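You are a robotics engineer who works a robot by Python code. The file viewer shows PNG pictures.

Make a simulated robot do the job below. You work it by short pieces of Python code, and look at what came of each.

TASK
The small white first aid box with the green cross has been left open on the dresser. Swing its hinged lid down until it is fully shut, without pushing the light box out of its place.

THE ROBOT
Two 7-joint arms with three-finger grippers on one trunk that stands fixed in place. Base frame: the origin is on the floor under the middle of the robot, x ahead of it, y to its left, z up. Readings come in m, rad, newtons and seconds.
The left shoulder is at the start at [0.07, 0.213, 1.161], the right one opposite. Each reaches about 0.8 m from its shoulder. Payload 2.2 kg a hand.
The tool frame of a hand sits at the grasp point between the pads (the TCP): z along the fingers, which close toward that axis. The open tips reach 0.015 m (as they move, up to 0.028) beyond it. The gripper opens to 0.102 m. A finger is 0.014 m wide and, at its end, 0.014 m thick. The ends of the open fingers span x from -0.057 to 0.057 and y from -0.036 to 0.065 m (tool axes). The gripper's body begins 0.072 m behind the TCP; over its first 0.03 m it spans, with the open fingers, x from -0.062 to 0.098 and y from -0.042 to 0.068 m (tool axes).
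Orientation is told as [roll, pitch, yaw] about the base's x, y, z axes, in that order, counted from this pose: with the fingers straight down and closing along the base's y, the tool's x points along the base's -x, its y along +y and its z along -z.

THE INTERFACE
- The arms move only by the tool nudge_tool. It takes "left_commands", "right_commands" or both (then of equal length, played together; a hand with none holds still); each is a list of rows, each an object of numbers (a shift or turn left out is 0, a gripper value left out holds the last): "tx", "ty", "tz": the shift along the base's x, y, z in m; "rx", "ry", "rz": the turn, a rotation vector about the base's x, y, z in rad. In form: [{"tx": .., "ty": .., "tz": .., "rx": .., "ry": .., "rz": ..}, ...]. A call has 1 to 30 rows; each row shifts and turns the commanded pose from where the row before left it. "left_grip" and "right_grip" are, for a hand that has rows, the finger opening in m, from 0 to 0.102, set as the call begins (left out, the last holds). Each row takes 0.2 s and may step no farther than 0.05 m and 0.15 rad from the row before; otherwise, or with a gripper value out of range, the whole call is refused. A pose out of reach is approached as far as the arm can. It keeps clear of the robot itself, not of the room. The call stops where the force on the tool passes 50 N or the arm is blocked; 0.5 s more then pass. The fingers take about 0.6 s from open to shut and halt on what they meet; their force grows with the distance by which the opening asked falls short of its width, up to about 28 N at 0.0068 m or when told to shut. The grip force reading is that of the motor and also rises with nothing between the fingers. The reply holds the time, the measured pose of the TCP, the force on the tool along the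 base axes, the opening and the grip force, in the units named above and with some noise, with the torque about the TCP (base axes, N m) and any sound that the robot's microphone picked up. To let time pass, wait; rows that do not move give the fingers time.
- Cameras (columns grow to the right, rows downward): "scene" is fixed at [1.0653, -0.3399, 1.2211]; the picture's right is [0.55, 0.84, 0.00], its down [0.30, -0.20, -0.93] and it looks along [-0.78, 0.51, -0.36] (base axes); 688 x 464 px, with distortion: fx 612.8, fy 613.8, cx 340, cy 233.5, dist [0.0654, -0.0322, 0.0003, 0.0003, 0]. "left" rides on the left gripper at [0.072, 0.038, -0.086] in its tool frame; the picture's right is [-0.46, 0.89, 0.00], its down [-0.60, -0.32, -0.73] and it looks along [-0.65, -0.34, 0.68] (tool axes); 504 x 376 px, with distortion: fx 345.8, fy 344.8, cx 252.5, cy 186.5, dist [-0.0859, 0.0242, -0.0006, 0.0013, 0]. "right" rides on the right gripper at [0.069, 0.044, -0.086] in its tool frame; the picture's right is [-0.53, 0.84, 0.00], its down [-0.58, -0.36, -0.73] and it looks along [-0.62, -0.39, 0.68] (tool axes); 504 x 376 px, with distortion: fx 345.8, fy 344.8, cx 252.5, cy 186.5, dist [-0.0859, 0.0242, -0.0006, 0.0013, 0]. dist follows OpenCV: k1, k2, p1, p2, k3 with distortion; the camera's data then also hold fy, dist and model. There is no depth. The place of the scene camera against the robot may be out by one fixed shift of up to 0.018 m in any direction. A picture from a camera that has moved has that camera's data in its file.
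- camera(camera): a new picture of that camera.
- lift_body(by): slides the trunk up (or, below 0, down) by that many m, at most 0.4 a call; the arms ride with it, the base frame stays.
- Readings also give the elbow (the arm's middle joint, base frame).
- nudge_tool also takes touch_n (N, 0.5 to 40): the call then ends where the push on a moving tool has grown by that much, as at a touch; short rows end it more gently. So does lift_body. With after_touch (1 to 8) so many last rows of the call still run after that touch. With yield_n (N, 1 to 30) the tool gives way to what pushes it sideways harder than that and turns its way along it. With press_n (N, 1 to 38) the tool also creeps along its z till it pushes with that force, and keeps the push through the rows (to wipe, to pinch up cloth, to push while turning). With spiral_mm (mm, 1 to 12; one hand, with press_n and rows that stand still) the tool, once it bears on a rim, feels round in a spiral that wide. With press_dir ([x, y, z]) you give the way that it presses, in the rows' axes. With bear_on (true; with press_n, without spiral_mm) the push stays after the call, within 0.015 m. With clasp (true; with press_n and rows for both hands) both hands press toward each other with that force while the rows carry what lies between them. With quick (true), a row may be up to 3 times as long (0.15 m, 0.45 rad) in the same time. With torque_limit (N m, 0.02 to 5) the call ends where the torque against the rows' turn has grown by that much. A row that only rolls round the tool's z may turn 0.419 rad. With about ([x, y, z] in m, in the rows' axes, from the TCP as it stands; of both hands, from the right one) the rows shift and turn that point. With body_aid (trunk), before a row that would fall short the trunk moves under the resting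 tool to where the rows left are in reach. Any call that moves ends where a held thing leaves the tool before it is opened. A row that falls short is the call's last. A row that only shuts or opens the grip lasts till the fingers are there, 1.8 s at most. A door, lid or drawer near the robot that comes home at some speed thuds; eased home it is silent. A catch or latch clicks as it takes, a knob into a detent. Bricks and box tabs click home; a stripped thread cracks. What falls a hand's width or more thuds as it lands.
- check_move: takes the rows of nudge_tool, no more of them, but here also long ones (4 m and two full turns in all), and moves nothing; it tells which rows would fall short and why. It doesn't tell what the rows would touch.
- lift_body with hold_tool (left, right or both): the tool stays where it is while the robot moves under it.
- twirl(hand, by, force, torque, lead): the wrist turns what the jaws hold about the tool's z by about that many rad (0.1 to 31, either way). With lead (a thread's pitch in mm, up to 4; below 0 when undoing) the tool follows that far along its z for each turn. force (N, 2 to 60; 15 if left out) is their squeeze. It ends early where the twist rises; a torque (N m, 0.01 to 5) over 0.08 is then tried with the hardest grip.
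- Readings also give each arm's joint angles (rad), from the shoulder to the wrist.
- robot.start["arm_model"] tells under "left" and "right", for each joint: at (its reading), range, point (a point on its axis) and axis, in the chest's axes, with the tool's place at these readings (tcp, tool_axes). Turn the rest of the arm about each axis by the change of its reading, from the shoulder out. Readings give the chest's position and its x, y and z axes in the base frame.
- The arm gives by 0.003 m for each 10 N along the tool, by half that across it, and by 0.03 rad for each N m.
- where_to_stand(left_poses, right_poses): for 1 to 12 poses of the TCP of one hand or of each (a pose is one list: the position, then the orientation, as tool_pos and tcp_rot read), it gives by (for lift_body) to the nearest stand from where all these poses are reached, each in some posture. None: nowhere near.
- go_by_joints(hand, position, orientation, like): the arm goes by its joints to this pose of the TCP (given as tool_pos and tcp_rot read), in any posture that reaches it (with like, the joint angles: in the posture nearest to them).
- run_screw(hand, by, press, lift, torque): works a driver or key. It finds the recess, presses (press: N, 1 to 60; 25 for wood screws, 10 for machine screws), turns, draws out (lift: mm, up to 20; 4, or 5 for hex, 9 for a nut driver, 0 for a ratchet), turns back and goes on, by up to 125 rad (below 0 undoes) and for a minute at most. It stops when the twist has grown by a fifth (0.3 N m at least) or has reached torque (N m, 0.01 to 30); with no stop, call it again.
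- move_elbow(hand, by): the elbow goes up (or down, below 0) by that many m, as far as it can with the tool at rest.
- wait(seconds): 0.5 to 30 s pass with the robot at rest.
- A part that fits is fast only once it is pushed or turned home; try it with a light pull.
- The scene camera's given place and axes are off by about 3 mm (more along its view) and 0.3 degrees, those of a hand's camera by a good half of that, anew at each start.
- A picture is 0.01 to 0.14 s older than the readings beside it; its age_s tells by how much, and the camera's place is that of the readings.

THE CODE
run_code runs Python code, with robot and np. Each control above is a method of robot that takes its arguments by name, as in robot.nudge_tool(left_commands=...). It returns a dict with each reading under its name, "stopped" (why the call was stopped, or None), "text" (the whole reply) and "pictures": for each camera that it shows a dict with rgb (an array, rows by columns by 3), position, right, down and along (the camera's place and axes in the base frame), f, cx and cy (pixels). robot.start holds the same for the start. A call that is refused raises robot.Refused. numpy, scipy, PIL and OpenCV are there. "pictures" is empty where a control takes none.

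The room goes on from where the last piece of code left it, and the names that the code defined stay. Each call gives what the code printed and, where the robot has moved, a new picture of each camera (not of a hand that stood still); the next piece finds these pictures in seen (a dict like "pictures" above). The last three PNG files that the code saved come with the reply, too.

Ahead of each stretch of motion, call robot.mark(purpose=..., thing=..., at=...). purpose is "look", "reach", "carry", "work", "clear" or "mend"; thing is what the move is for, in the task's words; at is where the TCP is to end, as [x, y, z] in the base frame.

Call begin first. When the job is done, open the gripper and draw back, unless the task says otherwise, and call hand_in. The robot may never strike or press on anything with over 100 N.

Request:
begin()

```text
The code runs in /workdir/runs/start0.
time: 0.0
left_tool_pos: [0.513, 0.2525, 1.1186]
left_tcp_rot: [0.0, -0.001, 0.002]
left_wrist_force: [-0.9, 1.5, 0.2]
left_torque: [0.0, -0.02, 0.01]
left_grip_width: 0.1
left_grip_force: 0.0
left_joint angles: [1.751, 0.74, -1.267, 1.421, 1.648, -2.011, 0.719]
left_elbow: [0.3068, 0.3968, 1.2123]
right_tool_pos: [0.5557, -0.1641, 1.1186]
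right_tcp_rot: [0.0, 0.0, 0.003]
right_wrist_force: [0.5, 0.0, 0.3]
right_torque: [0.0, -0.03, -0.03]
right_grip_width: 0.0997
right_grip_force: 0.0
right_joint angles: [1.738, 0.431, -1.241, 1.154, -1.59, 1.997, -2.398]
right_elbow: [0.3472, -0.3153, 1.2185]
trunk travel left (down, up): [-0.698, 0.242]
chest position: [-0.0002, -0.001, 1.1609]
chest axes: [[1.0, 0.0004, 0.0], [-0.0004, 1.0, 0.0], [0.0, 0.0, 1.0]]
at 0 s; pictures: scene, right, left
```

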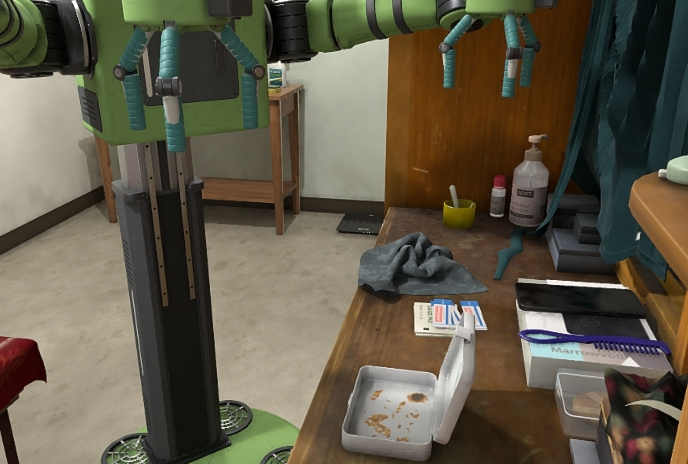

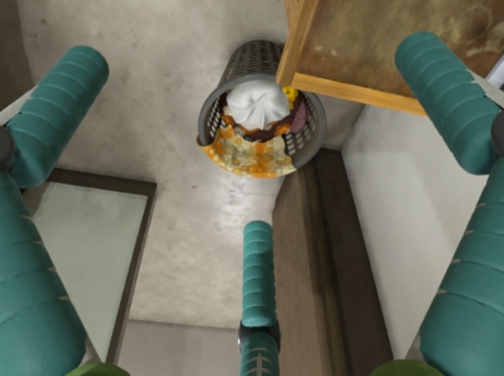

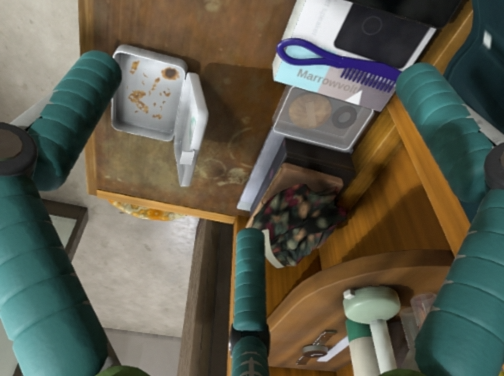

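```python
import cv2, PIL.Image as I
S=robot.start
print(S.keys())
for k,p in S['pictures'].items():
    print(k,{a:(np.round(b,4).tolist() if a!='rgb' and not isinstance(b,str) else (b if isinstance(b,str) else b.shape)) for a,b in p.items()})
print(S['arm_model'])
def crop(p,x0,y0,x1,y1,s,name,grid=20):
    im=cv2.resize(p['rgb'][y0:y1,x0:x1],None,fx=s,fy=s,interpolation=cv2.INTER_CUBIC).copy()
    if grid:
        for x in range((x0//grid+1)*grid,x1,grid):
            X=int((x-x0+.5)*s); cv2.line(im,(X,0),(X,8),(255,255,0),1); cv2.putText(im,str(x),(X-12,20),0,.4,(255,255,0),1)
        for y in range((y0//grid+1)*grid,y1,grid):
            Y=int((y-y0+.5)*s); cv2.line(im,(0,Y),(8,Y),(255,255,0),1); cv2.putText(im,str(y),(10,Y+4),0,.4,(255,255,0),1)
    I.fromarray(im).save(name); return im
crop(S['pictures']['scene'],320,290,500,464,6,'a.png')
crop(S['pictures']['left'],90,30,230,200,6,'b.png')
```

```text
dict_keys(['stopped', 'text', 'time', 'left_tool_pos', 'left_tcp_rot', 'left_wrist_force', 'left_torque', 'left_grip_width', 'left_grip_force', 'left_joint angles', 'left_elbow', 'right_tool_pos', 'right_tcp_rot', 'right_wrist_force', 'right_torque', 'right_grip_width', 'right_grip_force', 'right_joint angles', 'right_elbow', 'trunk travel left (down, up)', 'chest position', 'chest axes', 'pictures', 'arm_model'])
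scene {'position': [1.0653, -0.3399, 1.2211], 'right': [0.5488, 0.8359, 0.0], 'down': [0.2989, -0.1962, -0.9339], 'along': [-0.7807, 0.5126, -0.3575], 'f': 612.8, 'cx': 340.0, 'cy': 233.5, 'fy': 613.8, 'dist': [0.0654, -0.0322, 0.0003, 0.0003, 0.0], 'model': 'radial', 'age_s': 0.025, 'rgb': (464, 688, 3)}
right {'position': [0.4868, -0.1183, 1.2038], 'right': [0.5335, 0.8458, 0.0016], 'down': [0.5762, -0.3648, 0.7314], 'along': [0.6192, -0.3892, -0.6819], 'f': 345.8, 'cx': 252.5, 'cy': 186.5, 'fy': 344.8, 'dist': [-0.0859, 0.0242, -0.0006, 0.0013, 0.0], 'model': 'radial', 'age_s': 0.046, 'rgb': (376, 504, 3)}
left {'position': [0.4405, 0.2902, 1.2062], 'right': [0.4629, 0.8865, 0.0023], 'down': [0.6032, -0.3168, 0.732], 'along': [0.6496, -0.3374, -0.6814], 'f': 345.8, 'cx': 252.5, 'cy': 186.5, 'fy': 344.8, 'dist': [-0.0859, 0.0242, -0.0006, 0.0013, 0.0], 'model': 'radial', 'age_s': 0.017, 'rgb': (376, 504, 3)}
{'left': {'at': [1.75074, 0.74054, -1.26641, 1.42052, 1.64777, -2.0101, 0.71977], 'range': [[-1.15192, 2.96706], [-0.40143, 2.56563], [-2.56563, 2.56563], [0.03491, 2.51327], [-2.86234, 2.86234], [-2.00713, 2.00713], [-3.00197, 3.00197]], 'point': [[0.07, 0.1462, 0.0], [0.07, 0.2133, 0.0], [0.1357, 0.2743, 0.0119], [0.3057, 0.3965, 0.0516], [0.3846, 0.3657, 0.0915], [0.5137, 0.253, 0.172], [0.5136, 0.253, 0.117]], 'axis': [[0.0, -1.0, 0.0], [-0.1789, 0.0, 0.9839], [-0.7262, -0.6746, -0.1321], [0.3696, -0.2212, -0.9025], [-0.6818, 0.5953, -0.4252], [-0.6579, -0.7531, 0.0005], [0.0004, 0.0003, 1.0]], 'slides': [False, False, False, False, False, False, False], 'tcp': [0.5136, 0.2529, -0.0415], 'tool_axes': [[-1.0, -0.0018, 0.0004], [-0.0018, 1.0, -0.0003], [-0.0004, -0.0003, -1.0]]}, 'right': {'at': [1.73835, 0.43197, -1.24075, 1.15384, -1.59034, 1.99753, -2.39878],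 'range': [[-1.15192, 2.96706], [-0.40143, 2.56563], [-2.56563, 2.56563], [0.03491, 2.51327], [-2.86234, 2.86234], [-2.00713, 2.00713], [-3.00197, 3.00197]], 'point': [[0.07, -0.1462, 0.0], [0.07, -0.2133, 0.0], [0.151, -0.2512, 0.0137], [0.3498, -0.3149, 0.0567], [0.4291, -0.281, 0.0931], [0.5559, -0.1643, 0.1714], [0.5559, -0.1643, 0.1164]], 'axis': [[0.0, -1.0, 0.0], [0.1667, 0.0, -0.986], [0.8955, -0.4186, 0.1514], [-0.2915, -0.2944, 0.9102], [0.6702, 0.6161, 0.4139], [-0.6767, 0.7362, -0.0001], [0.0, 0.0, -1.0]], 'slides': [False, False, False, False, False, False, False], 'tcp': [0.556, -0.1643, -0.0421], 'tool_axes': [[-1.0, -0.0005, 0.0], [-0.0005, 1.0, 0.0], [0.0, 0.0, -1.0]]}}
at 0 s; pictures: a.png, b.png
```

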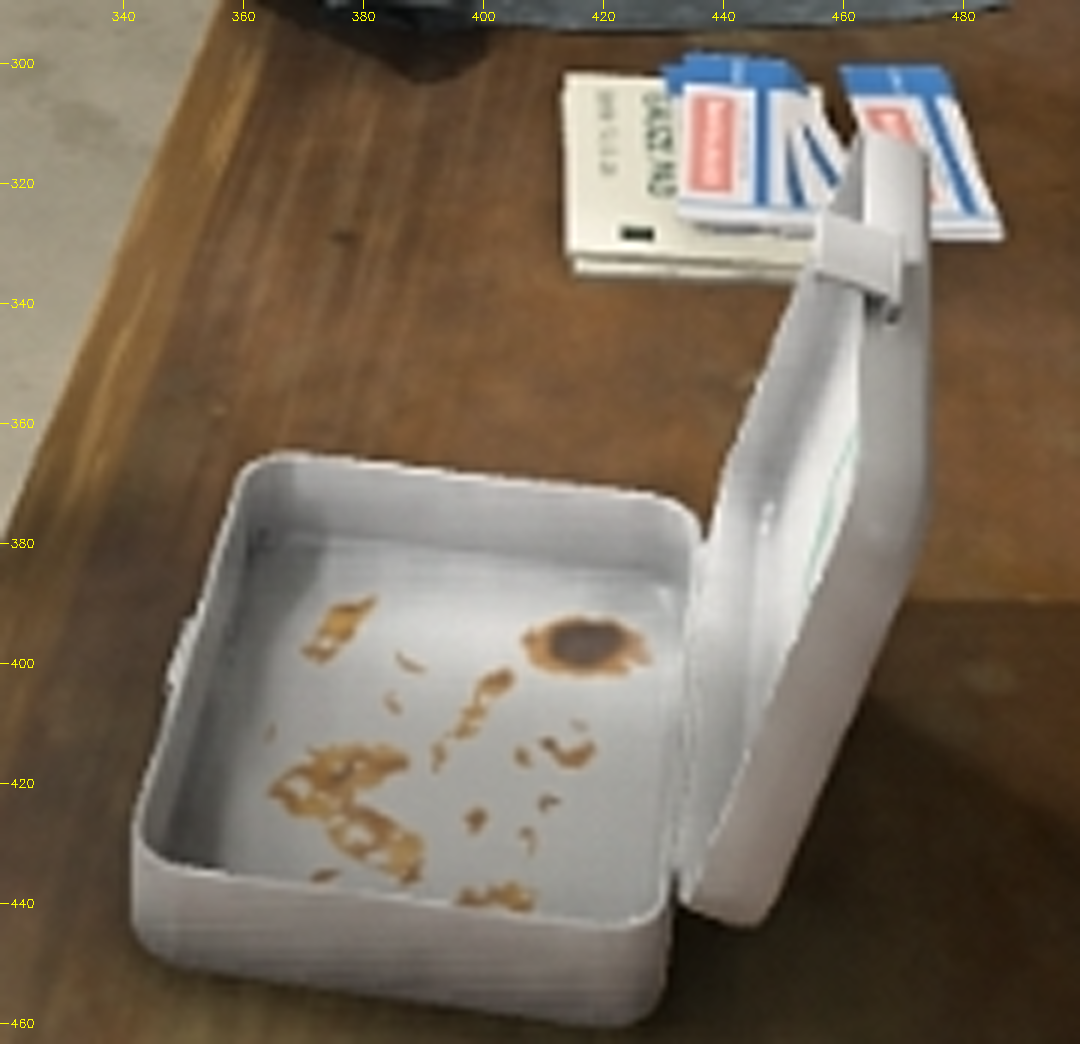

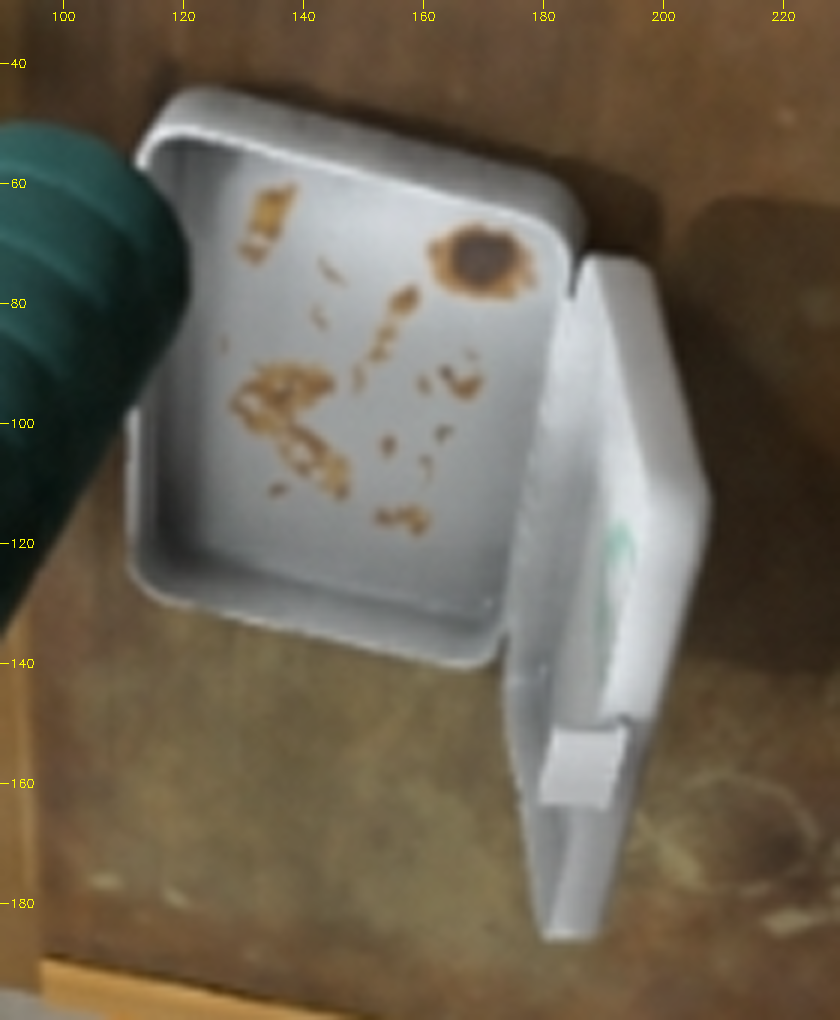

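```python
def K(p): return np.array([[p['f'],0,p['cx']],[0,p['fy'],p['cy']],[0,0,1.]])
def Rm(p): return np.array([p['right'],p['down'],p['along']],float)
def ray(p,u,v):
    n=cv2.undistortPoints(np.array([[[u,v]]],float),K(p),np.array(p['dist'],float))[0,0]
    d=Rm(p).T@np.array([n[0],n[1],1]); return np.array(p['position'],float),d/np.linalg.norm(d)
def proj(p,X):
    X=np.atleast_2d(X).astype(float); Y=(X-np.array(p['position']))@Rm(p).T
    return cv2.projectPoints(Y,np.zeros(3),np.zeros(3),K(p),np.array(p['dist'],float))[0][:,0]
def tri(*rs):
    A=sum(np.eye(3)-np.outer(d,d) for o,d in rs); b=sum((np.eye(3)-np.outer(d,d))@o for o,d in rs)
    X=np.linalg.solve(A,b); return X,[ (np.eye(3)-np.outer(d,d))@(X-o) for o,d in rs]
def onz(p,u,v,z):
    o,d=ray(p,u,v); return o+d*(z-o[2])/d[2]
ps,pl,pr=[S['pictures'][k] for k in('scene','left','right')]
cs=lambda X,Y:(320+X/6-.5,290+Y/6-.5); cl=lambda X,Y:(90+X/6-.5,30+Y/6-.5)
prs=dict(big=((588,645),(485,260)),s1=((325,876),(277,490)),s2=((476,820),(388,445)),s3=((549,803),(443,432)),s4=((340,628),(270,220)),s5=((497,682),(404,298)),
 t1=((822,213),(555,730)),t2=((815,275),(540,803)),t3=((900,235),(625,730)),t4=((897,298),(610,806)),hfar=((706,545),(573,297)),hnear=((675,875),(506,635)))
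for k,(a,b) in prs.items():
    X,e=tri(ray(ps,*cs(*a)),ray(pl,*cl(*b))); print(k,X.round(4),(2*e[0]).round(4))
# dresser corner in both hand cams
X,e=tri(ray(pr,277,84),ray(pl,88,194)); print('corner',X,e)
crop(pl,0,0,504,376,2,'a.png',50); crop(ps,0,0,688,464,2,'b.png',50);crop(pr,0,0,504,376,2,'c.png',50);
```

```text
big [0.5971 0.0807 0.7723] [ 0.0019  0.0019 -0.0002]
s1 [ 0.6235 -0.0044  0.772 ] [ 0.0015  0.0015 -0.0004]
s2 [0.6264 0.0287 0.7718] [ 0.0018  0.0018 -0.0003]
s3 [0.6299 0.0433 0.7719] [ 0.0016  0.0016 -0.0002]
s4 [0.5654 0.0429 0.7718] [ 0.0025  0.0024 -0.0007]
s5 [0.5961 0.058  0.772 ] [ 0.0017  0.0017 -0.0003]
t1 [0.6451 0.0874 0.8911] [0.0008 0.0008 0.    ]
t2 [0.6602 0.072  0.8906] [0.0014 0.0014 0.    ]
t3 [0.6541 0.0979 0.8877] [0.0007 0.0007 0.    ]
t4 [0.6699 0.0825 0.8876] [0.0015 0.0015 0.0001]
hfar [0.6062 0.1024 0.793 ] [ 0.0018  0.0018 -0.0001]
hnear [0.6768 0.0317 0.7926] [ 0.0015  0.0015 -0.0001]
corner [ 0.72901453 -0.22624405  0.76114368] [array([0.0031712 , 0.00041269, 0.00160567]), array([-0.0031712 , -0.00041269, -0.00160567])]
at 0 s; pictures: a.png, b.png, c.png
```

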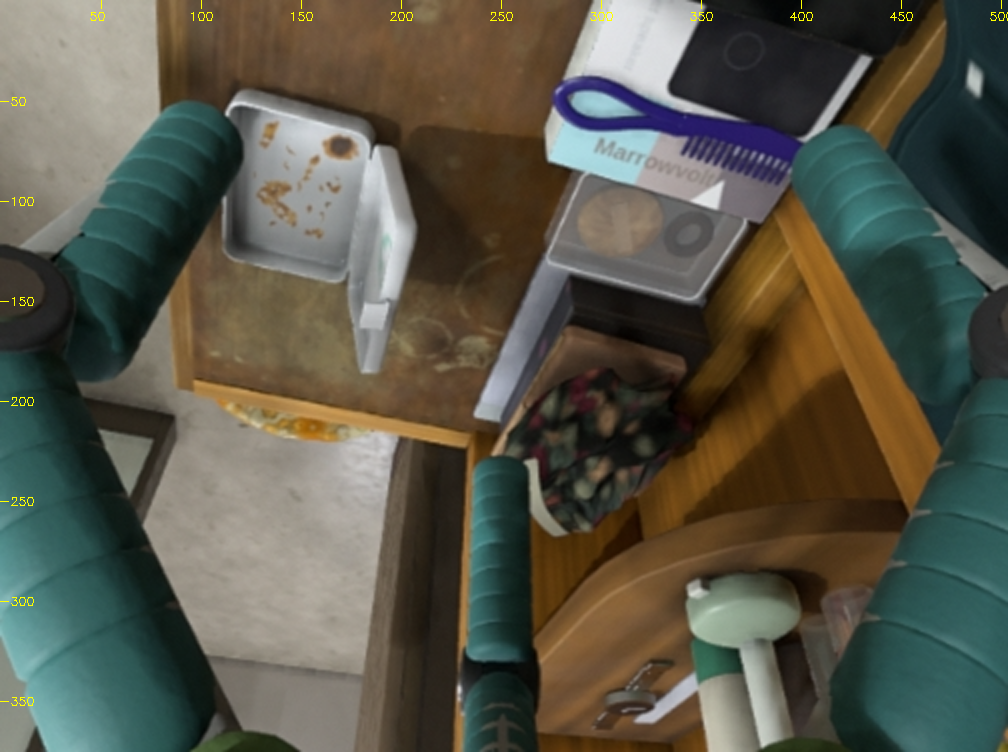

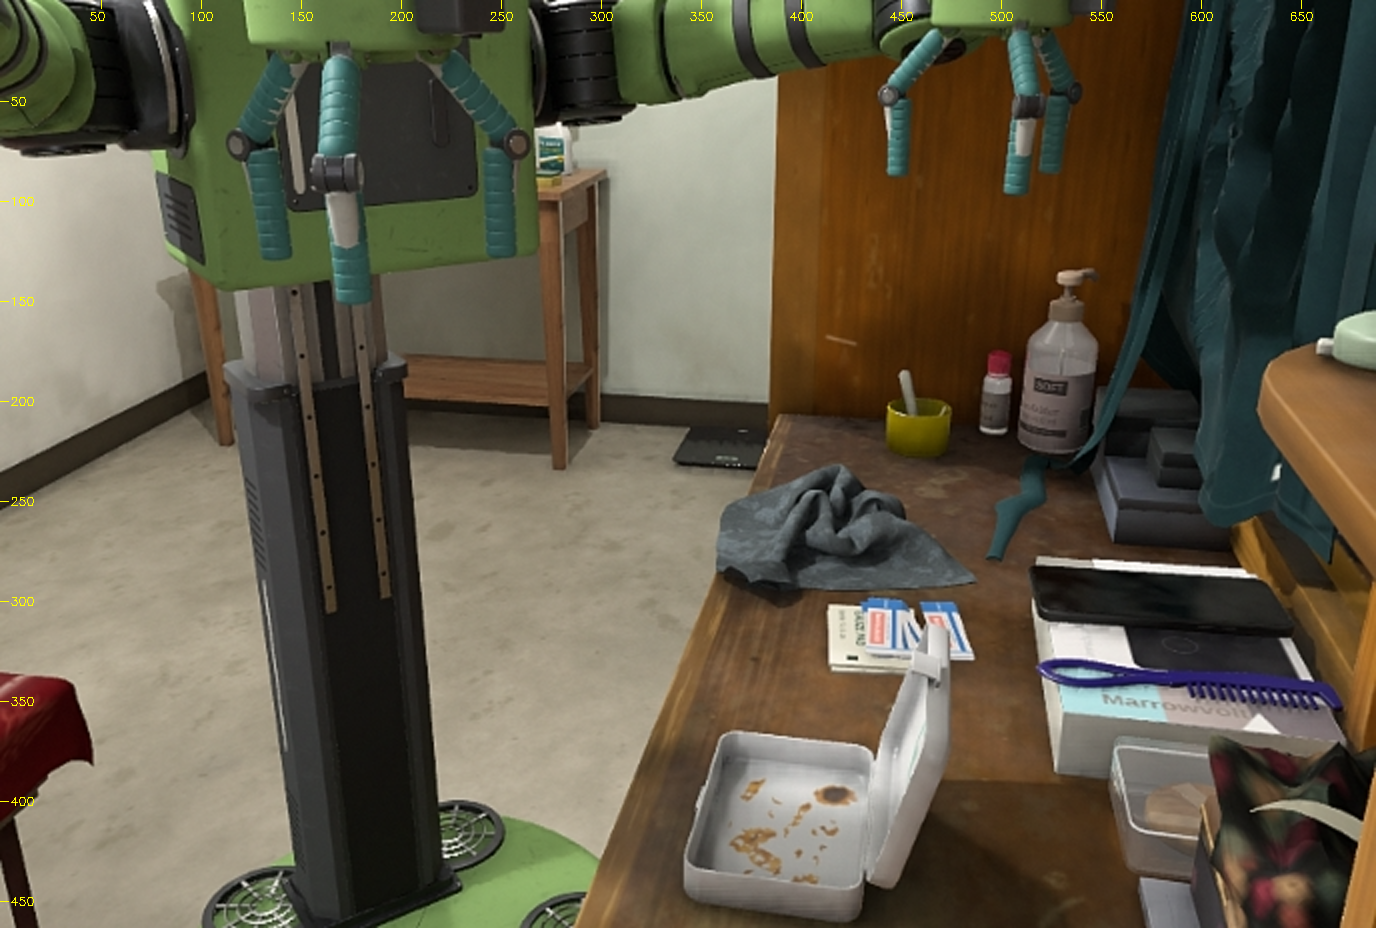

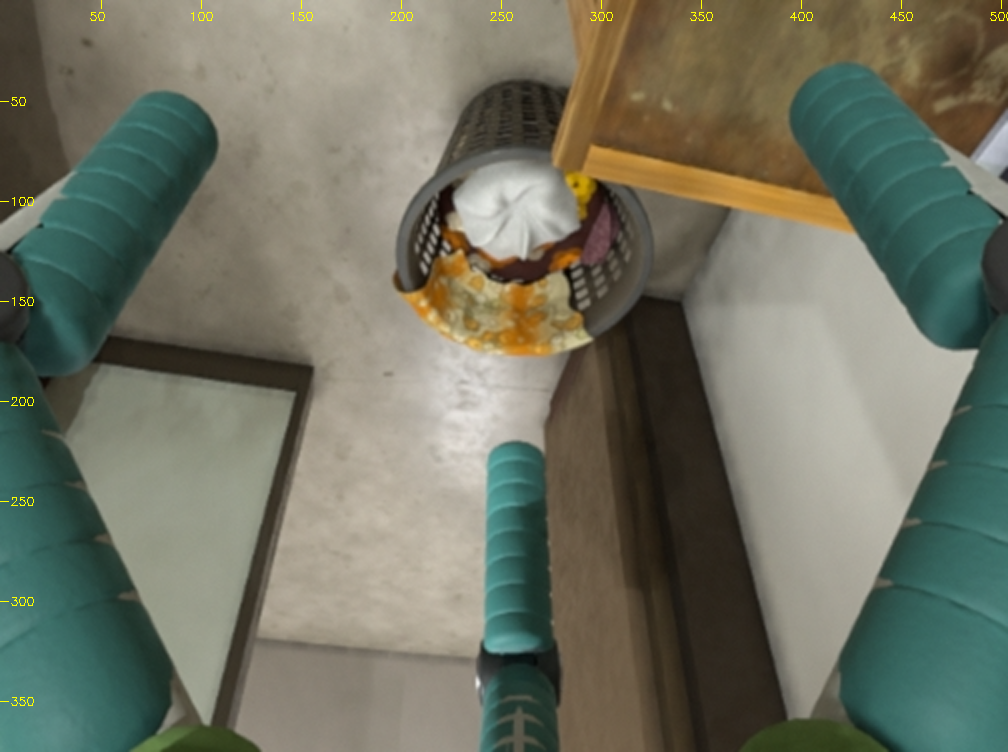

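```python
from scipy.spatial.transform import Rotation as Ro
R0=np.diag([-1.,1,-1])
def Rtool(rpy): return Ro.from_euler('xyz',rpy).as_matrix()@R0
def tips(pos,rpy,w):
    r=w/2+.007; R=Rtool(rpy)
    return np.array([np.array(pos)+R@np.array([r*np.cos(a),r*np.sin(a),.015]) for a in np.radians([90,210,330])])
def overlay(p,pts,box,s,name,lines=(),grid=20):
    x0,y0,x1,y1=box; im=crop(p,*box,s,name,grid)
    f=lambda q:tuple(int(round(t)) for t in((q[0]-x0+.5)*s,(q[1]-y0+.5)*s))
    if len(pts):
        for q in proj(p,pts): cv2.circle(im,f(q),3,(255,0,0),-1)
    for L in lines:
        Q=proj(p,L)
        for a,b in zip(Q[:-1],Q[1:]): cv2.line(im,f(a),f(b),(255,0,0),1,cv2.LINE_AA)
    I.fromarray(im).save(name)
TR=tips(S['right_tool_pos'],S['right_tcp_rot'],.0997);TL=tips(S['left_tool_pos'],S['left_tcp_rot'],.1)
print(proj(ps,TR),proj(ps,TL))
overlay(ps,TR,(100,0,280,170),6,'a.png'); overlay(ps,TL,(420,0,560,120),7,'b.png'); overlay(pl,TL,(0,0,504,376),2,'c.png',grid=50)
```

```text
[[246.28018798 136.33287994]
 [173.03690086 160.05207132]
 [135.24808152 137.25336902]] [[523.77724177  93.15775308]
 [506.74210853 104.28753565]
 [448.57850831  94.3194348 ]]
at 0 s; pictures: a.png, b.png, c.png
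```

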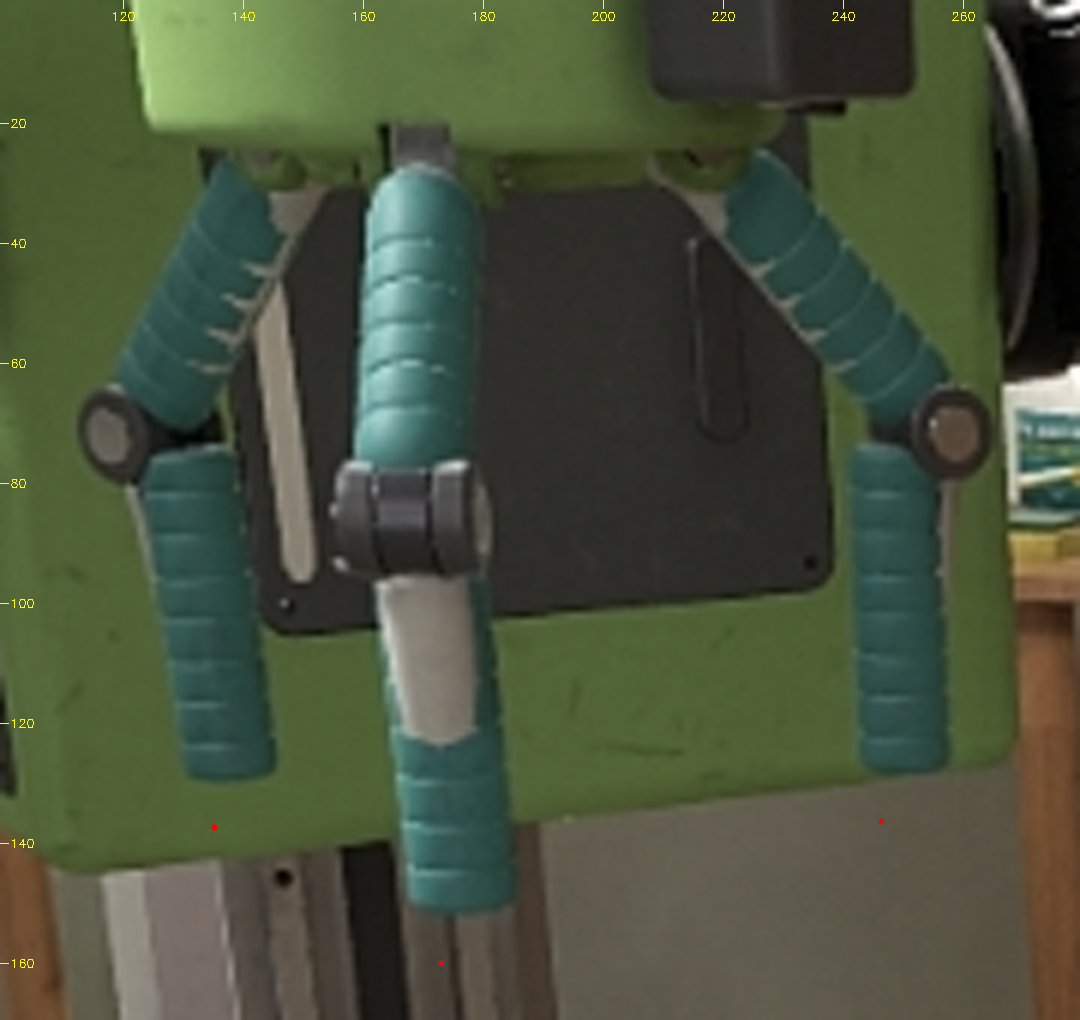

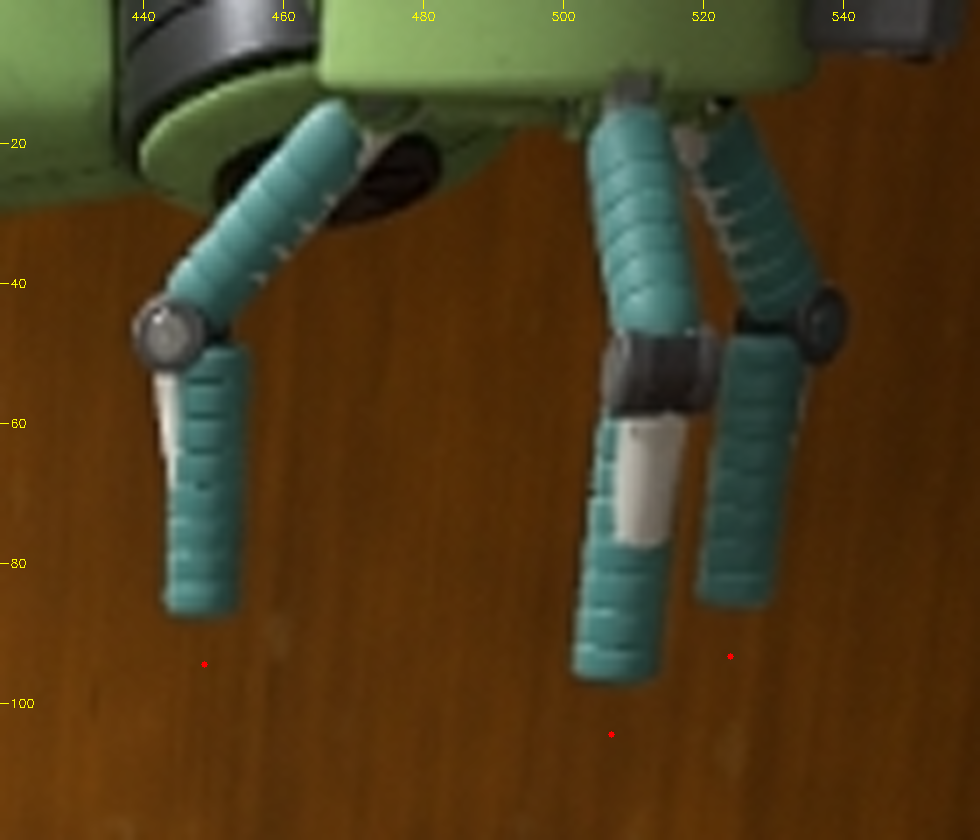

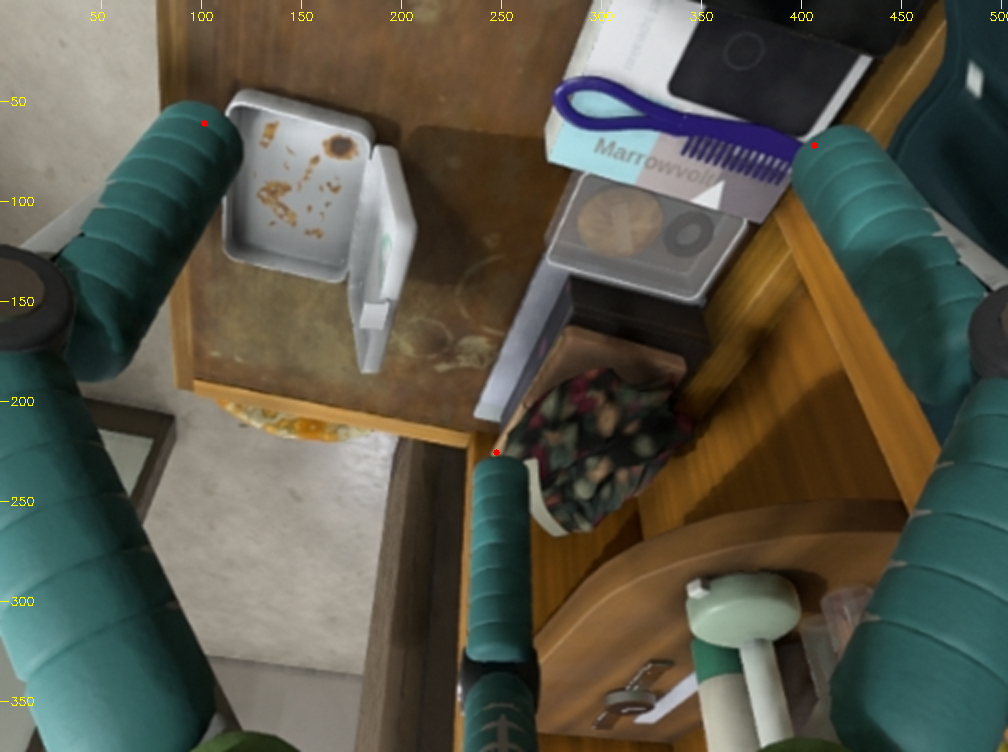

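```python
crop(pr,270,0,400,110,8,'a.png',10); crop(pl,80,150,160,215,12,'b.png',10)
print('nub',tri(ray(ps,662,173),ray(pl,348,294)))
X,_=tri(ray(ps,662,173),ray(pl,348,294))
for uv in [(268,318),(290,292),(320,272),(360,258),(400,252),(445,251)]:
    P=onz(pl,*uv,X[2]-.03); print(P.round(3),proj(ps,P).round())
print('comb',tri(ray(ps,520,334),ray(pl,277,48)))
```

```text
nub (array([0.75370404, 0.22967877, 1.06235583]), [array([-0.00054139, -0.00055428, -0.00093536]), array([0.00054139, 0.00055428, 0.00093536])])
[0.835 0.107 1.032] [[663. 259.]]
[0.779 0.161 1.032] [[637. 225.]]
[0.752 0.206 1.032] [[638. 208.]]
[0.744 0.249 1.032] [[657. 198.]]
[0.753 0.286 1.032] [[686. 194.]]
[0.773 0.325 1.032] [[728. 193.]]
comb (array([0.6133861 , 0.23268803, 0.81870817]), [array([1.30700040e-04, 1.30636531e-04, 3.90168896e-05]), array([-1.30700040e-04, -1.30636531e-04, -3.90168896e-05])])
at 0 s; pictures: a.png, b.png
```

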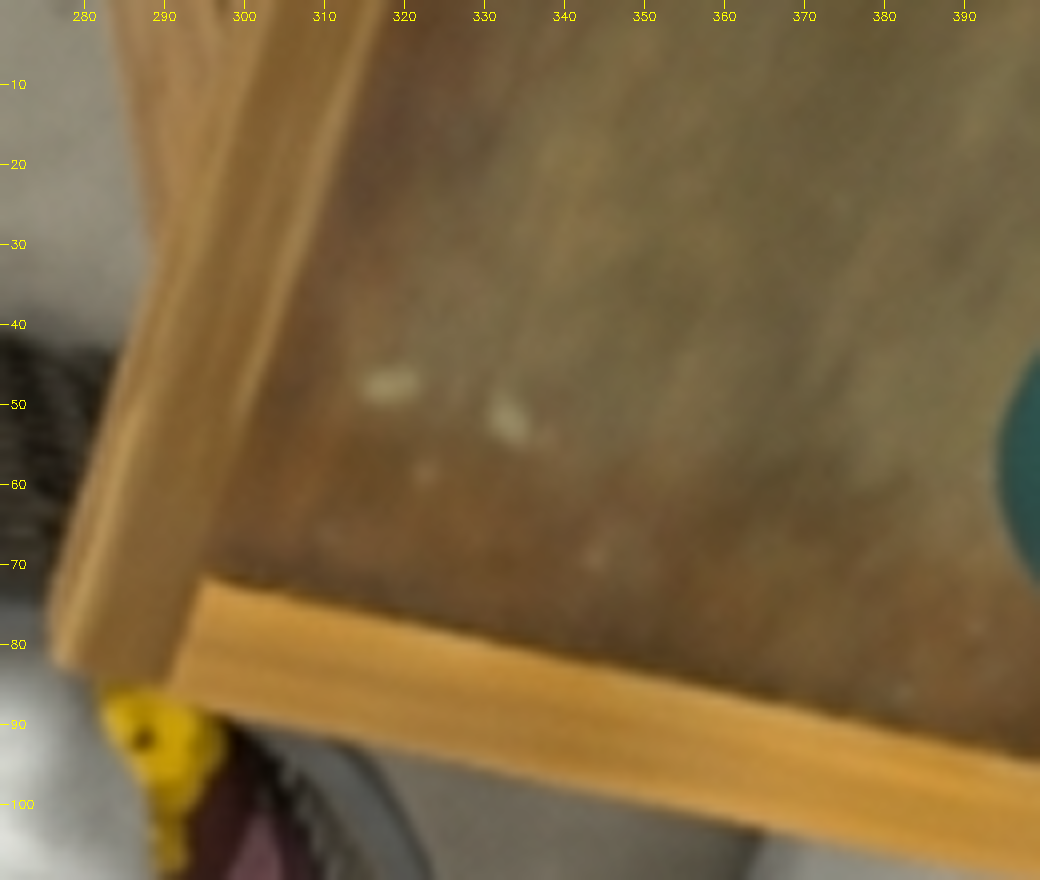

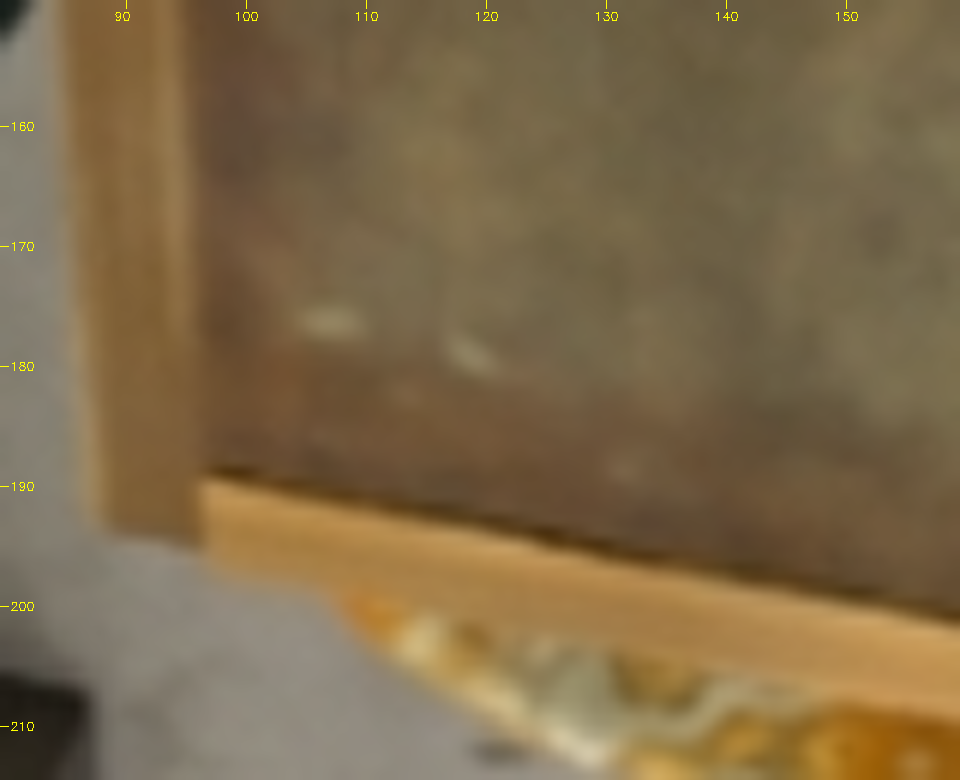

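```python
for a,b in [((318.2,47.8),(107,176.4)),((333,52),(118.8,179.2)),((344,68.8),(131.4,188.6))]:
    print(tri(ray(pr,*a),ray(pl,*b)))
ps2=dict(ps); ps2['position']=np.array(ps['position'])+np.array([0.0005,0.0005,-.005])
PT={}
for k,(a,b) in prs.items():
    X,e=tri(ray(ps2,*cs(*a)),ray(pl,*cl(*b))); PT[k]=X; print(k,X.round(4),(2*e[0]).round(4))
def rrect(L,W,rc,u0):
    P=[]
    for cu,cv,a0 in [(u0+L-rc,W/2-rc,0),(u0+rc,W/2-rc,90),(u0+rc,-W/2+rc,180),(u0+L-rc,-W/2+rc,270)]:
        for a in np.radians(np.linspace(a0,a0+90,7)): P.append((cu+rc*np.cos(a),cv+rc*np.sin(a)))
    P.append(P[0]); return np.array(P)
def model(m,th=None):
    H=np.array(m[:3]); yaw,L,W,hb,hl,t,rc,u0=m[3:]
    if th is not None:t=th
    U=np.array([np.cos(yaw),np.sin(yaw),0]);V=np.array([-U[1],U[0],0]);Z=np.array([0,0,1.])
    P=rrect(L,W,rc,u0); rim=H+P[:,:1]*U+P[:,1:]*V
    a=U*np.cos(t)+Z*np.sin(t); n=-U*np.sin(t)+Z*np.cos(t)
    lr=H+P[:,:1]*a+P[:,1:]*V
    return dict(rim=rim,bot=rim-hb*Z,lrim=lr,ltop=lr+hl*n)
def dpoly(Q,q):
    a,b=Q[:-1],Q[1:]; t=np.clip(((q-a)*(b-a)).sum(1)/((b-a)**2).sum(1).clip(1e-9),0,1); return np.linalg.norm(a+t[:,None]*(b-a)-q,axis=1).min()
obs=[(ps2,'rim',[cs(*x) for x in[(290,455),(450,472),(640,494),(695,520),(240,480),(205,600),(160,740),(138,830),(180,866),(400,895),(600,924),(655,912),(690,650)]]),
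(ps2,'bot',[cs(*x) for x in[(180,966),(400,1000),(600,1027),(650,1010)]]),
(ps2,'lrim',[cs(*x) for x in[(690,900),(760,700),(840,520),(862,400),(863,180),(790,300),(730,460)]]),
(ps2,'ltop',[cs(*x) for x in[(770,920),(860,700),(915,570),(932,400),(927,200)]]),
(pl,'rim',[cl(*x) for x in[(195,130),(350,165),(520,207),(566,250),(150,150),(130,500),(135,575),(175,602),(320,635),(460,665),(497,648),(540,430)]]),
(pl,'bot',[cl(*x) for x in[(215,87),(380,124),(540,163)]]),
(pl,'lrim',[cl(*x) for x in[(595,262),(625,380),(648,490),(630,610),(548,935),(520,800),(506,700)]]),
(pl,'ltop',[cl(*x) for x in[(650,268),(682,380),(710,495),(675,610),(620,850),(598,935)]])]
from scipy.optimize import least_squares
m0=np.array([.643,.065,.789,np.radians(225),.095,.125,.024,.016,np.radians(103),.013,.001])
res=lambda m:np.array([dpoly(proj(p,model(m)[k]),np.array(q)) for p,k,qs in obs for q in qs])
f=least_squares(res,m0,x_scale=[.01]*3+[.1]+[.01]*4+[.1,.01,.01],loss='soft_l1'); M=f.x; print(M.round(4),np.degrees(M[[3,8]]),res(M).std())
overlay(ps2,[],(320,290,500,464),6,'a.png',model(M).values()); overlay(pl,[],(90,30,230,200),6,'b.png',model(M).values())
```

```text
(array([ 0.7087241 , -0.15262599,  0.764307  ]), [array([0.00302823, 0.00039083, 0.00147245]), array([-0.00302823, -0.00039083, -0.00147245])])
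(array([ 0.72465137, -0.13822315,  0.76417729]), [array([0.0030596 , 0.00039661, 0.00160983]), array([-0.0030596 , -0.00039661, -0.00160983])])
(array([ 0.75558106, -0.13492969,  0.76402528]), [array([0.00293788, 0.00038071, 0.00175422]), array([-0.00293788, -0.00038071, -0.00175422])])
big [0.5987 0.0794 0.7688] [ 0.0011  0.0011 -0.0001]
s1 [ 0.6253 -0.0059  0.7689] [ 0.0004  0.0004 -0.0001]
s2 [0.6281 0.0273 0.7687] [ 0.0009  0.0009 -0.0001]
s3 [0.6317 0.0419 0.7687] [ 0.0008  0.0008 -0.0001]
s4 [0.5669 0.0416 0.7683] [ 0.0013  0.0013 -0.0004]
s5 [0.5977 0.0567 0.7686] [ 0.0008  0.0008 -0.0001]
t1 [0.6475 0.0855 0.8878] [0.0004 0.0004 0.    ]
t2 [0.6627 0.07   0.8874] [0.0009 0.0009 0.    ]
t3 [0.6565 0.0961 0.8843] [0.0004 0.0003 0.    ]
t4 [0.6724 0.0805 0.8844] [0.0012 0.0012 0.0001]
hfar [0.6079 0.1011 0.7894] [ 0.0012  0.0012 -0.0001]
hnear [0.6788 0.0301 0.7897] [ 0.0009  0.0008 -0.    ]
[6.4290e-01 6.7100e-02 7.8850e-01 3.9313e+00 9.3600e-02 1.3190e-01
 2.1000e-02 1.2700e-02 1.8239e+00 1.1800e-02 2.2000e-03] [225.24711725 104.50038303] 0.43307373485376005
at 0 s; pictures: a.png, b.png
```

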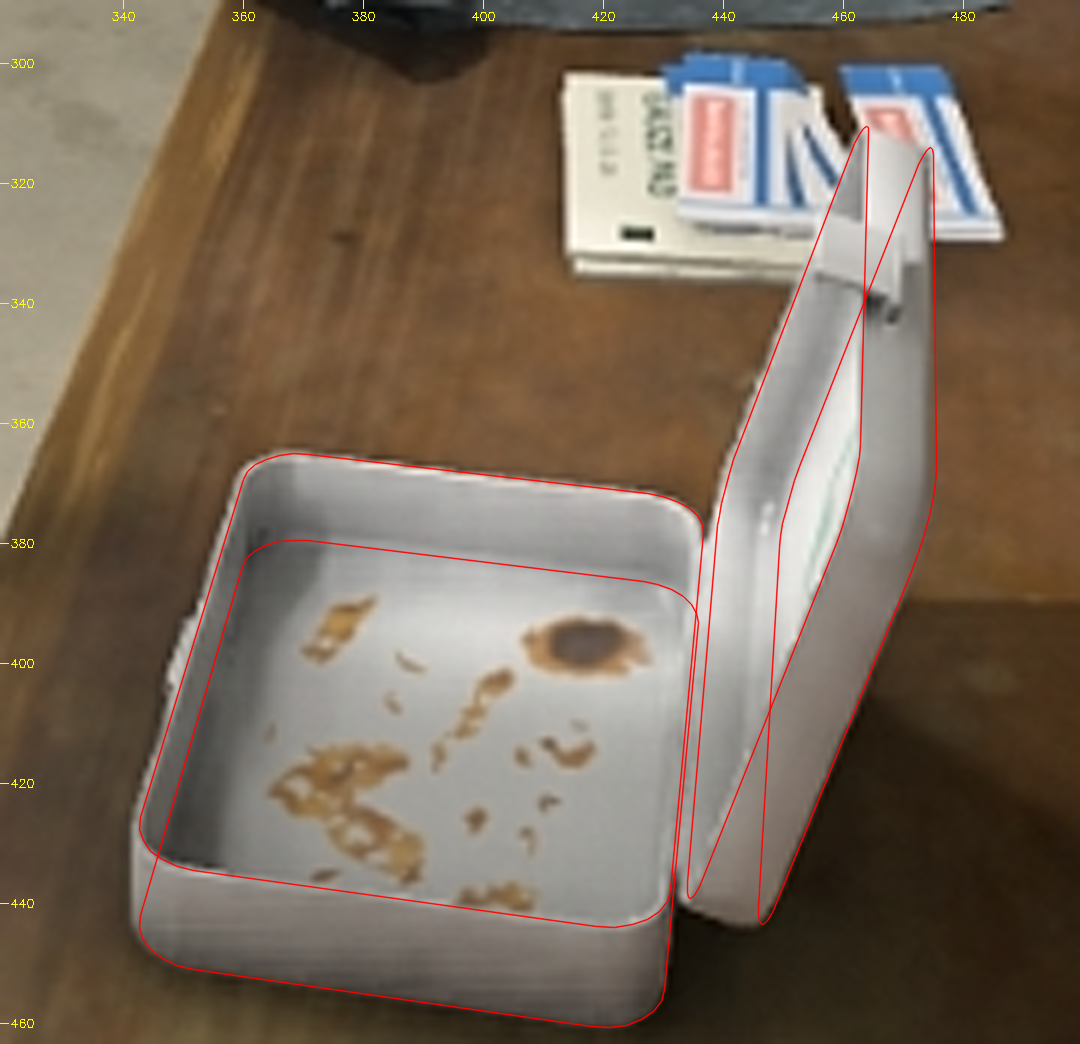

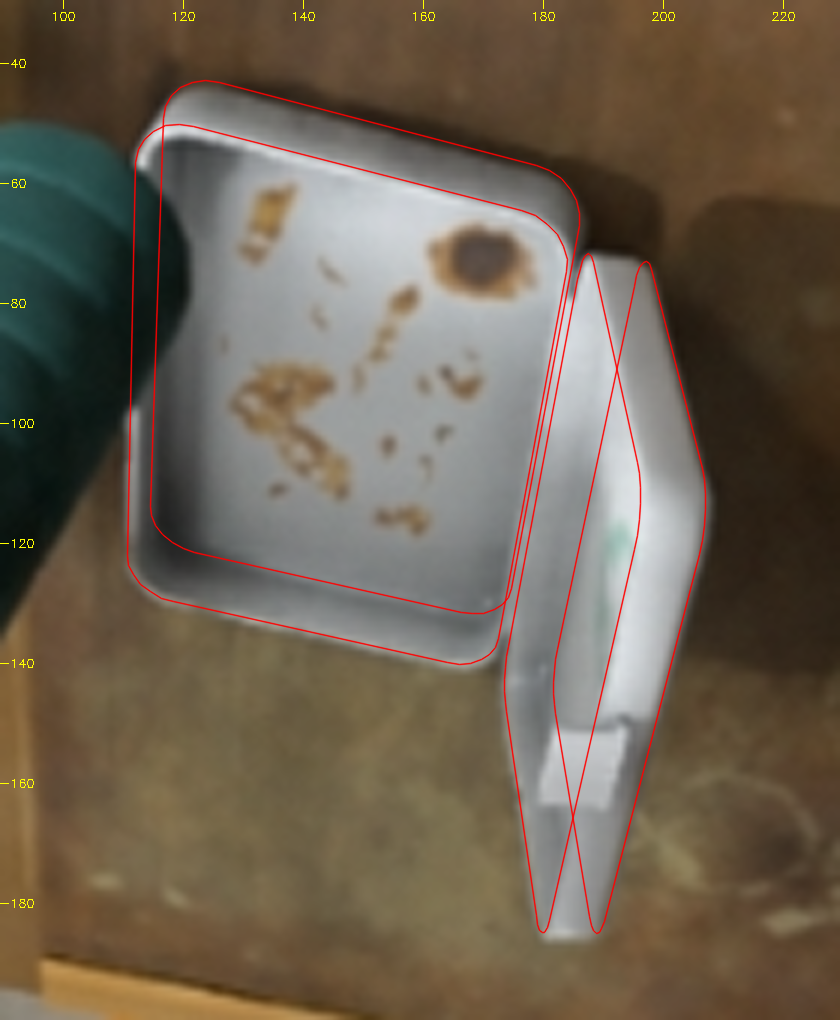

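```python
H=M[:3].copy(); U=np.array([np.cos(M[3]),np.sin(M[3]),0]); V=np.array([-U[1],U[0],0]); Z=np.array([0,0,1.])
B=np.array([U,V,Z]); box=lambda X:(np.array(X)-H)@B.T
Rw=Ro.from_rotvec(U*np.radians(35)).as_matrix()@Ro.from_euler('z',np.radians(75)).as_matrix()@R0
print('tool axes in box',(B@Rw).round(2)); rpy=Ro.from_matrix(Rw@R0.T).as_euler('xyz'); print(rpy)
print('cam',B@Rw@np.array([.072,.038,-.086]))
def cloud(w=0.002,ext=.025):
    P=[]
    for a in np.radians([90,210,330]):
        for b in np.radians(np.arange(0,360,20)):
            for zz,rr in[(ext,.005),(ext-.002,.007)]:
                P.append([(w/2+.007)*np.cos(a)+rr*np.cos(b),(w/2+.007)*np.sin(a)+rr*np.sin(b),zz])
    return np.array(P)
C=cloud()@Rw.T
HL=.014
def tcp_for(th,r,gap=0,v=0):
    t=np.radians(th); a=U*np.cos(t)+Z*np.sin(t); n=-U*np.sin(t)+Z*np.cos(t)
    c=C.mean(0); d=-((C-c)@n).min()
    return H+r*a+(HL+gap+d)*n+v*V-c
def rows_path(p0,Ra,pts,Rs=None):
    rows=[];p=np.array(p0,float);R=Ra
    for i,q in enumerate(pts):
        d=np.array(q)-p;p=np.array(q); rv=np.zeros(3)
        if Rs is not None: rv=Ro.from_matrix(Rs[i]@R.T).as_rotvec();R=Rs[i]
        rows.append(dict(zip(['tx','ty','tz','rx','ry','rz'],map(float,np.r_[d,rv]))))
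    return rows
p0=np.array(S['left_tool_pos']);Ra=Rtool(S['left_tcp_rot'])
pre=tcp_for(104.5,.086,.012,.005); hover=pre+.05*Z-.035*V
print(pre,box(pre),box(hover))
pts=[hover,pre]+[tcp_for(t,.08,0,.005) for t in(90,60,30,0)]
print(robot.check_move(left_commands=rows_path(p0,Ra,pts,[Rw]*len(pts)))['text'])
print(robot.where_to_stand(left_poses=[list(map(float,np.r_[q,rpy])) for q in pts])['text'])
for q in pts:
    w=q-Rw[:,2]*.2135; print(q.round(3),'wrist',w.round(3),box(w).round(3),np.linalg.norm(w-[.07,.213,1.161]).round(3))
print('bag',box(tri(ray(ps2,606,370),ray(pl,305,184))[0]))
```

```text
tool axes in box [[ 0.87  0.5  -0.  ]
 [ 0.41 -0.71  0.57]
 [ 0.28 -0.5  -0.82]]
[-0.54620945  0.28863416  1.22762841]
cam [ 0.0813664  -0.04708299  0.07201875]
[0.67768516 0.11465684 0.88195945] [-0.05827239 -0.00876583  0.09341881] [-0.05827239 -0.04376583  0.14341881]
every row is in reach
by: -0.1
[0.653 0.139 0.932] wrist [0.566 0.226 1.107] [-0.058 -0.166  0.318] 0.499
[0.678 0.115 0.882] wrist [0.591 0.201 1.057] [-0.058 -0.131  0.268] 0.531
[0.654 0.091 0.888] wrist [0.567 0.177 1.063] [-0.025 -0.131  0.275] 0.508
[0.624 0.06  0.89 ] wrist [0.537 0.147 1.065] [ 0.018 -0.131  0.277] 0.481
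[0.596 0.032 0.869] wrist [0.509 0.119 1.044] [ 0.057 -0.131  0.255] 0.464
[0.58  0.016 0.83 ] wrist [0.493 0.103 1.005] [ 0.08  -0.131  0.216] 0.465
bag [-0.176816    0.01036467  0.08306492]
at 0 s; pictures: scene
```

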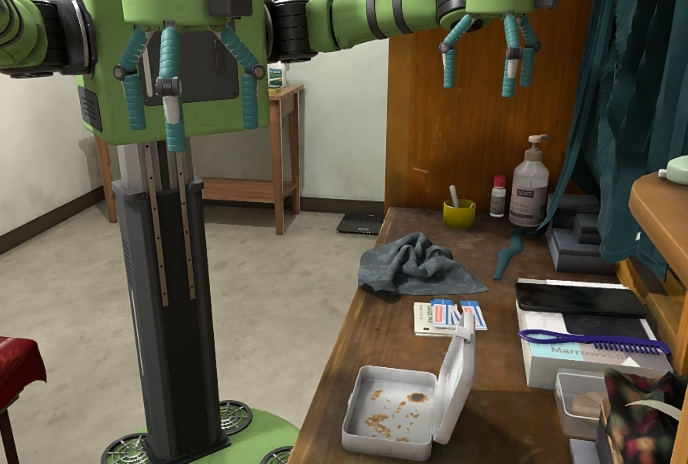

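```python
def ease(n):
    w=np.ones(n); w[0]=w[-1]=.35; w[1]=w[-2]=.75; return np.cumsum(w)/w.sum()
s=ease(13); rv=Ro.from_matrix(Rw@Ra.T).as_rotvec()
rows=rows_path(p0,Ra,[p0+(hover-p0)*t for t in s],[Ro.from_rotvec(rv*t).as_matrix()@Ra for t in s])
chk=robot.check_move(left_commands=rows)['text']; print(chk)
if 'every row' in chk:
    robot.mark(purpose='reach',thing='lid of the first aid box',at=pre.tolist())
    r=robot.nudge_tool(left_commands=rows,left_grip=0.0); print(r['text']); cmd=hover.copy()
```

```text
every row is in reach
time: 3.1
left_tool_pos: [0.6544, 0.1395, 0.9322]
left_tcp_rot: [-0.545, 0.292, 1.225]
left_wrist_force: [0.5, 0.3, 0.9]
left_torque: [0.03, 0.0, -0.01]
left_grip_width: 0.0
left_grip_force: 28.3
left_joint angles: [1.346, 0.628, -1.363, 1.276, 1.487, -0.984, 1.902]
left_elbow: [0.324, 0.3674, 1.1082]
right_tool_pos: [0.5558, -0.1642, 1.1185]
right_tcp_rot: [0.0, 0.0, 0.003]
right_wrist_force: [0.2, 0.6, 0.2]
right_torque: [0.0, -0.02, -0.03]
right_grip_width: 0.0997
right_grip_force: 0.1
right_joint angles: [1.74, 0.431, -1.241, 1.152, -1.59, 1.998, -2.4]
right_elbow: [0.3495, -0.3134, 1.2169]
left joints allow a turn about the tool's z of: [4.887, -1.047]
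trunk travel left (down, up): [-0.698, 0.242]
chest position: [-0.0001, -0.001, 1.1605]
chest axes: [[1.0, 0.0, -0.0001], [0.0, 1.0, 0.0], [0.0001, 0.0, 1.0]]
at 3 s; pictures: scene, left
```

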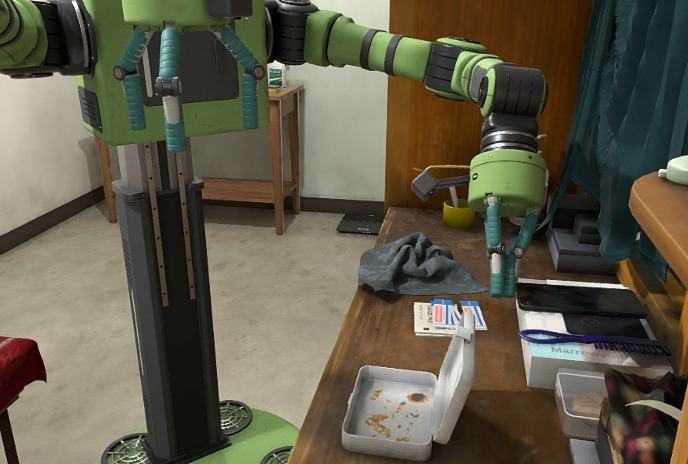

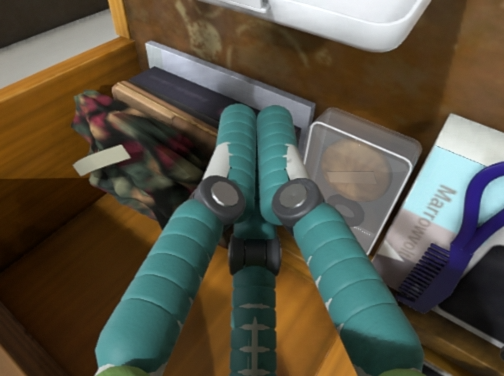

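```python
def sc(p):
    q=dict(p); q['position']=ps2['position']; return q
def show(r,th=None,sb=(320,220,560,464)):
    Cw=np.array(r['left_tool_pos'])+cloud()@Rtool(r['left_tcp_rot']).T
    rings=[Cw[i*36:(i+1)*36:2] for i in range(3)]
    L=list(model(M,None if th is None else np.radians(th)).values())
    overlay(sc(seen['scene']),[],sb,5,'a.png',L+rings); overlay(seen['left'],[],(100,0,480,220),3,'b.png',L[2:]+rings)
show(r)
```

```text
at 3 s; pictures: a.png, b.png
```

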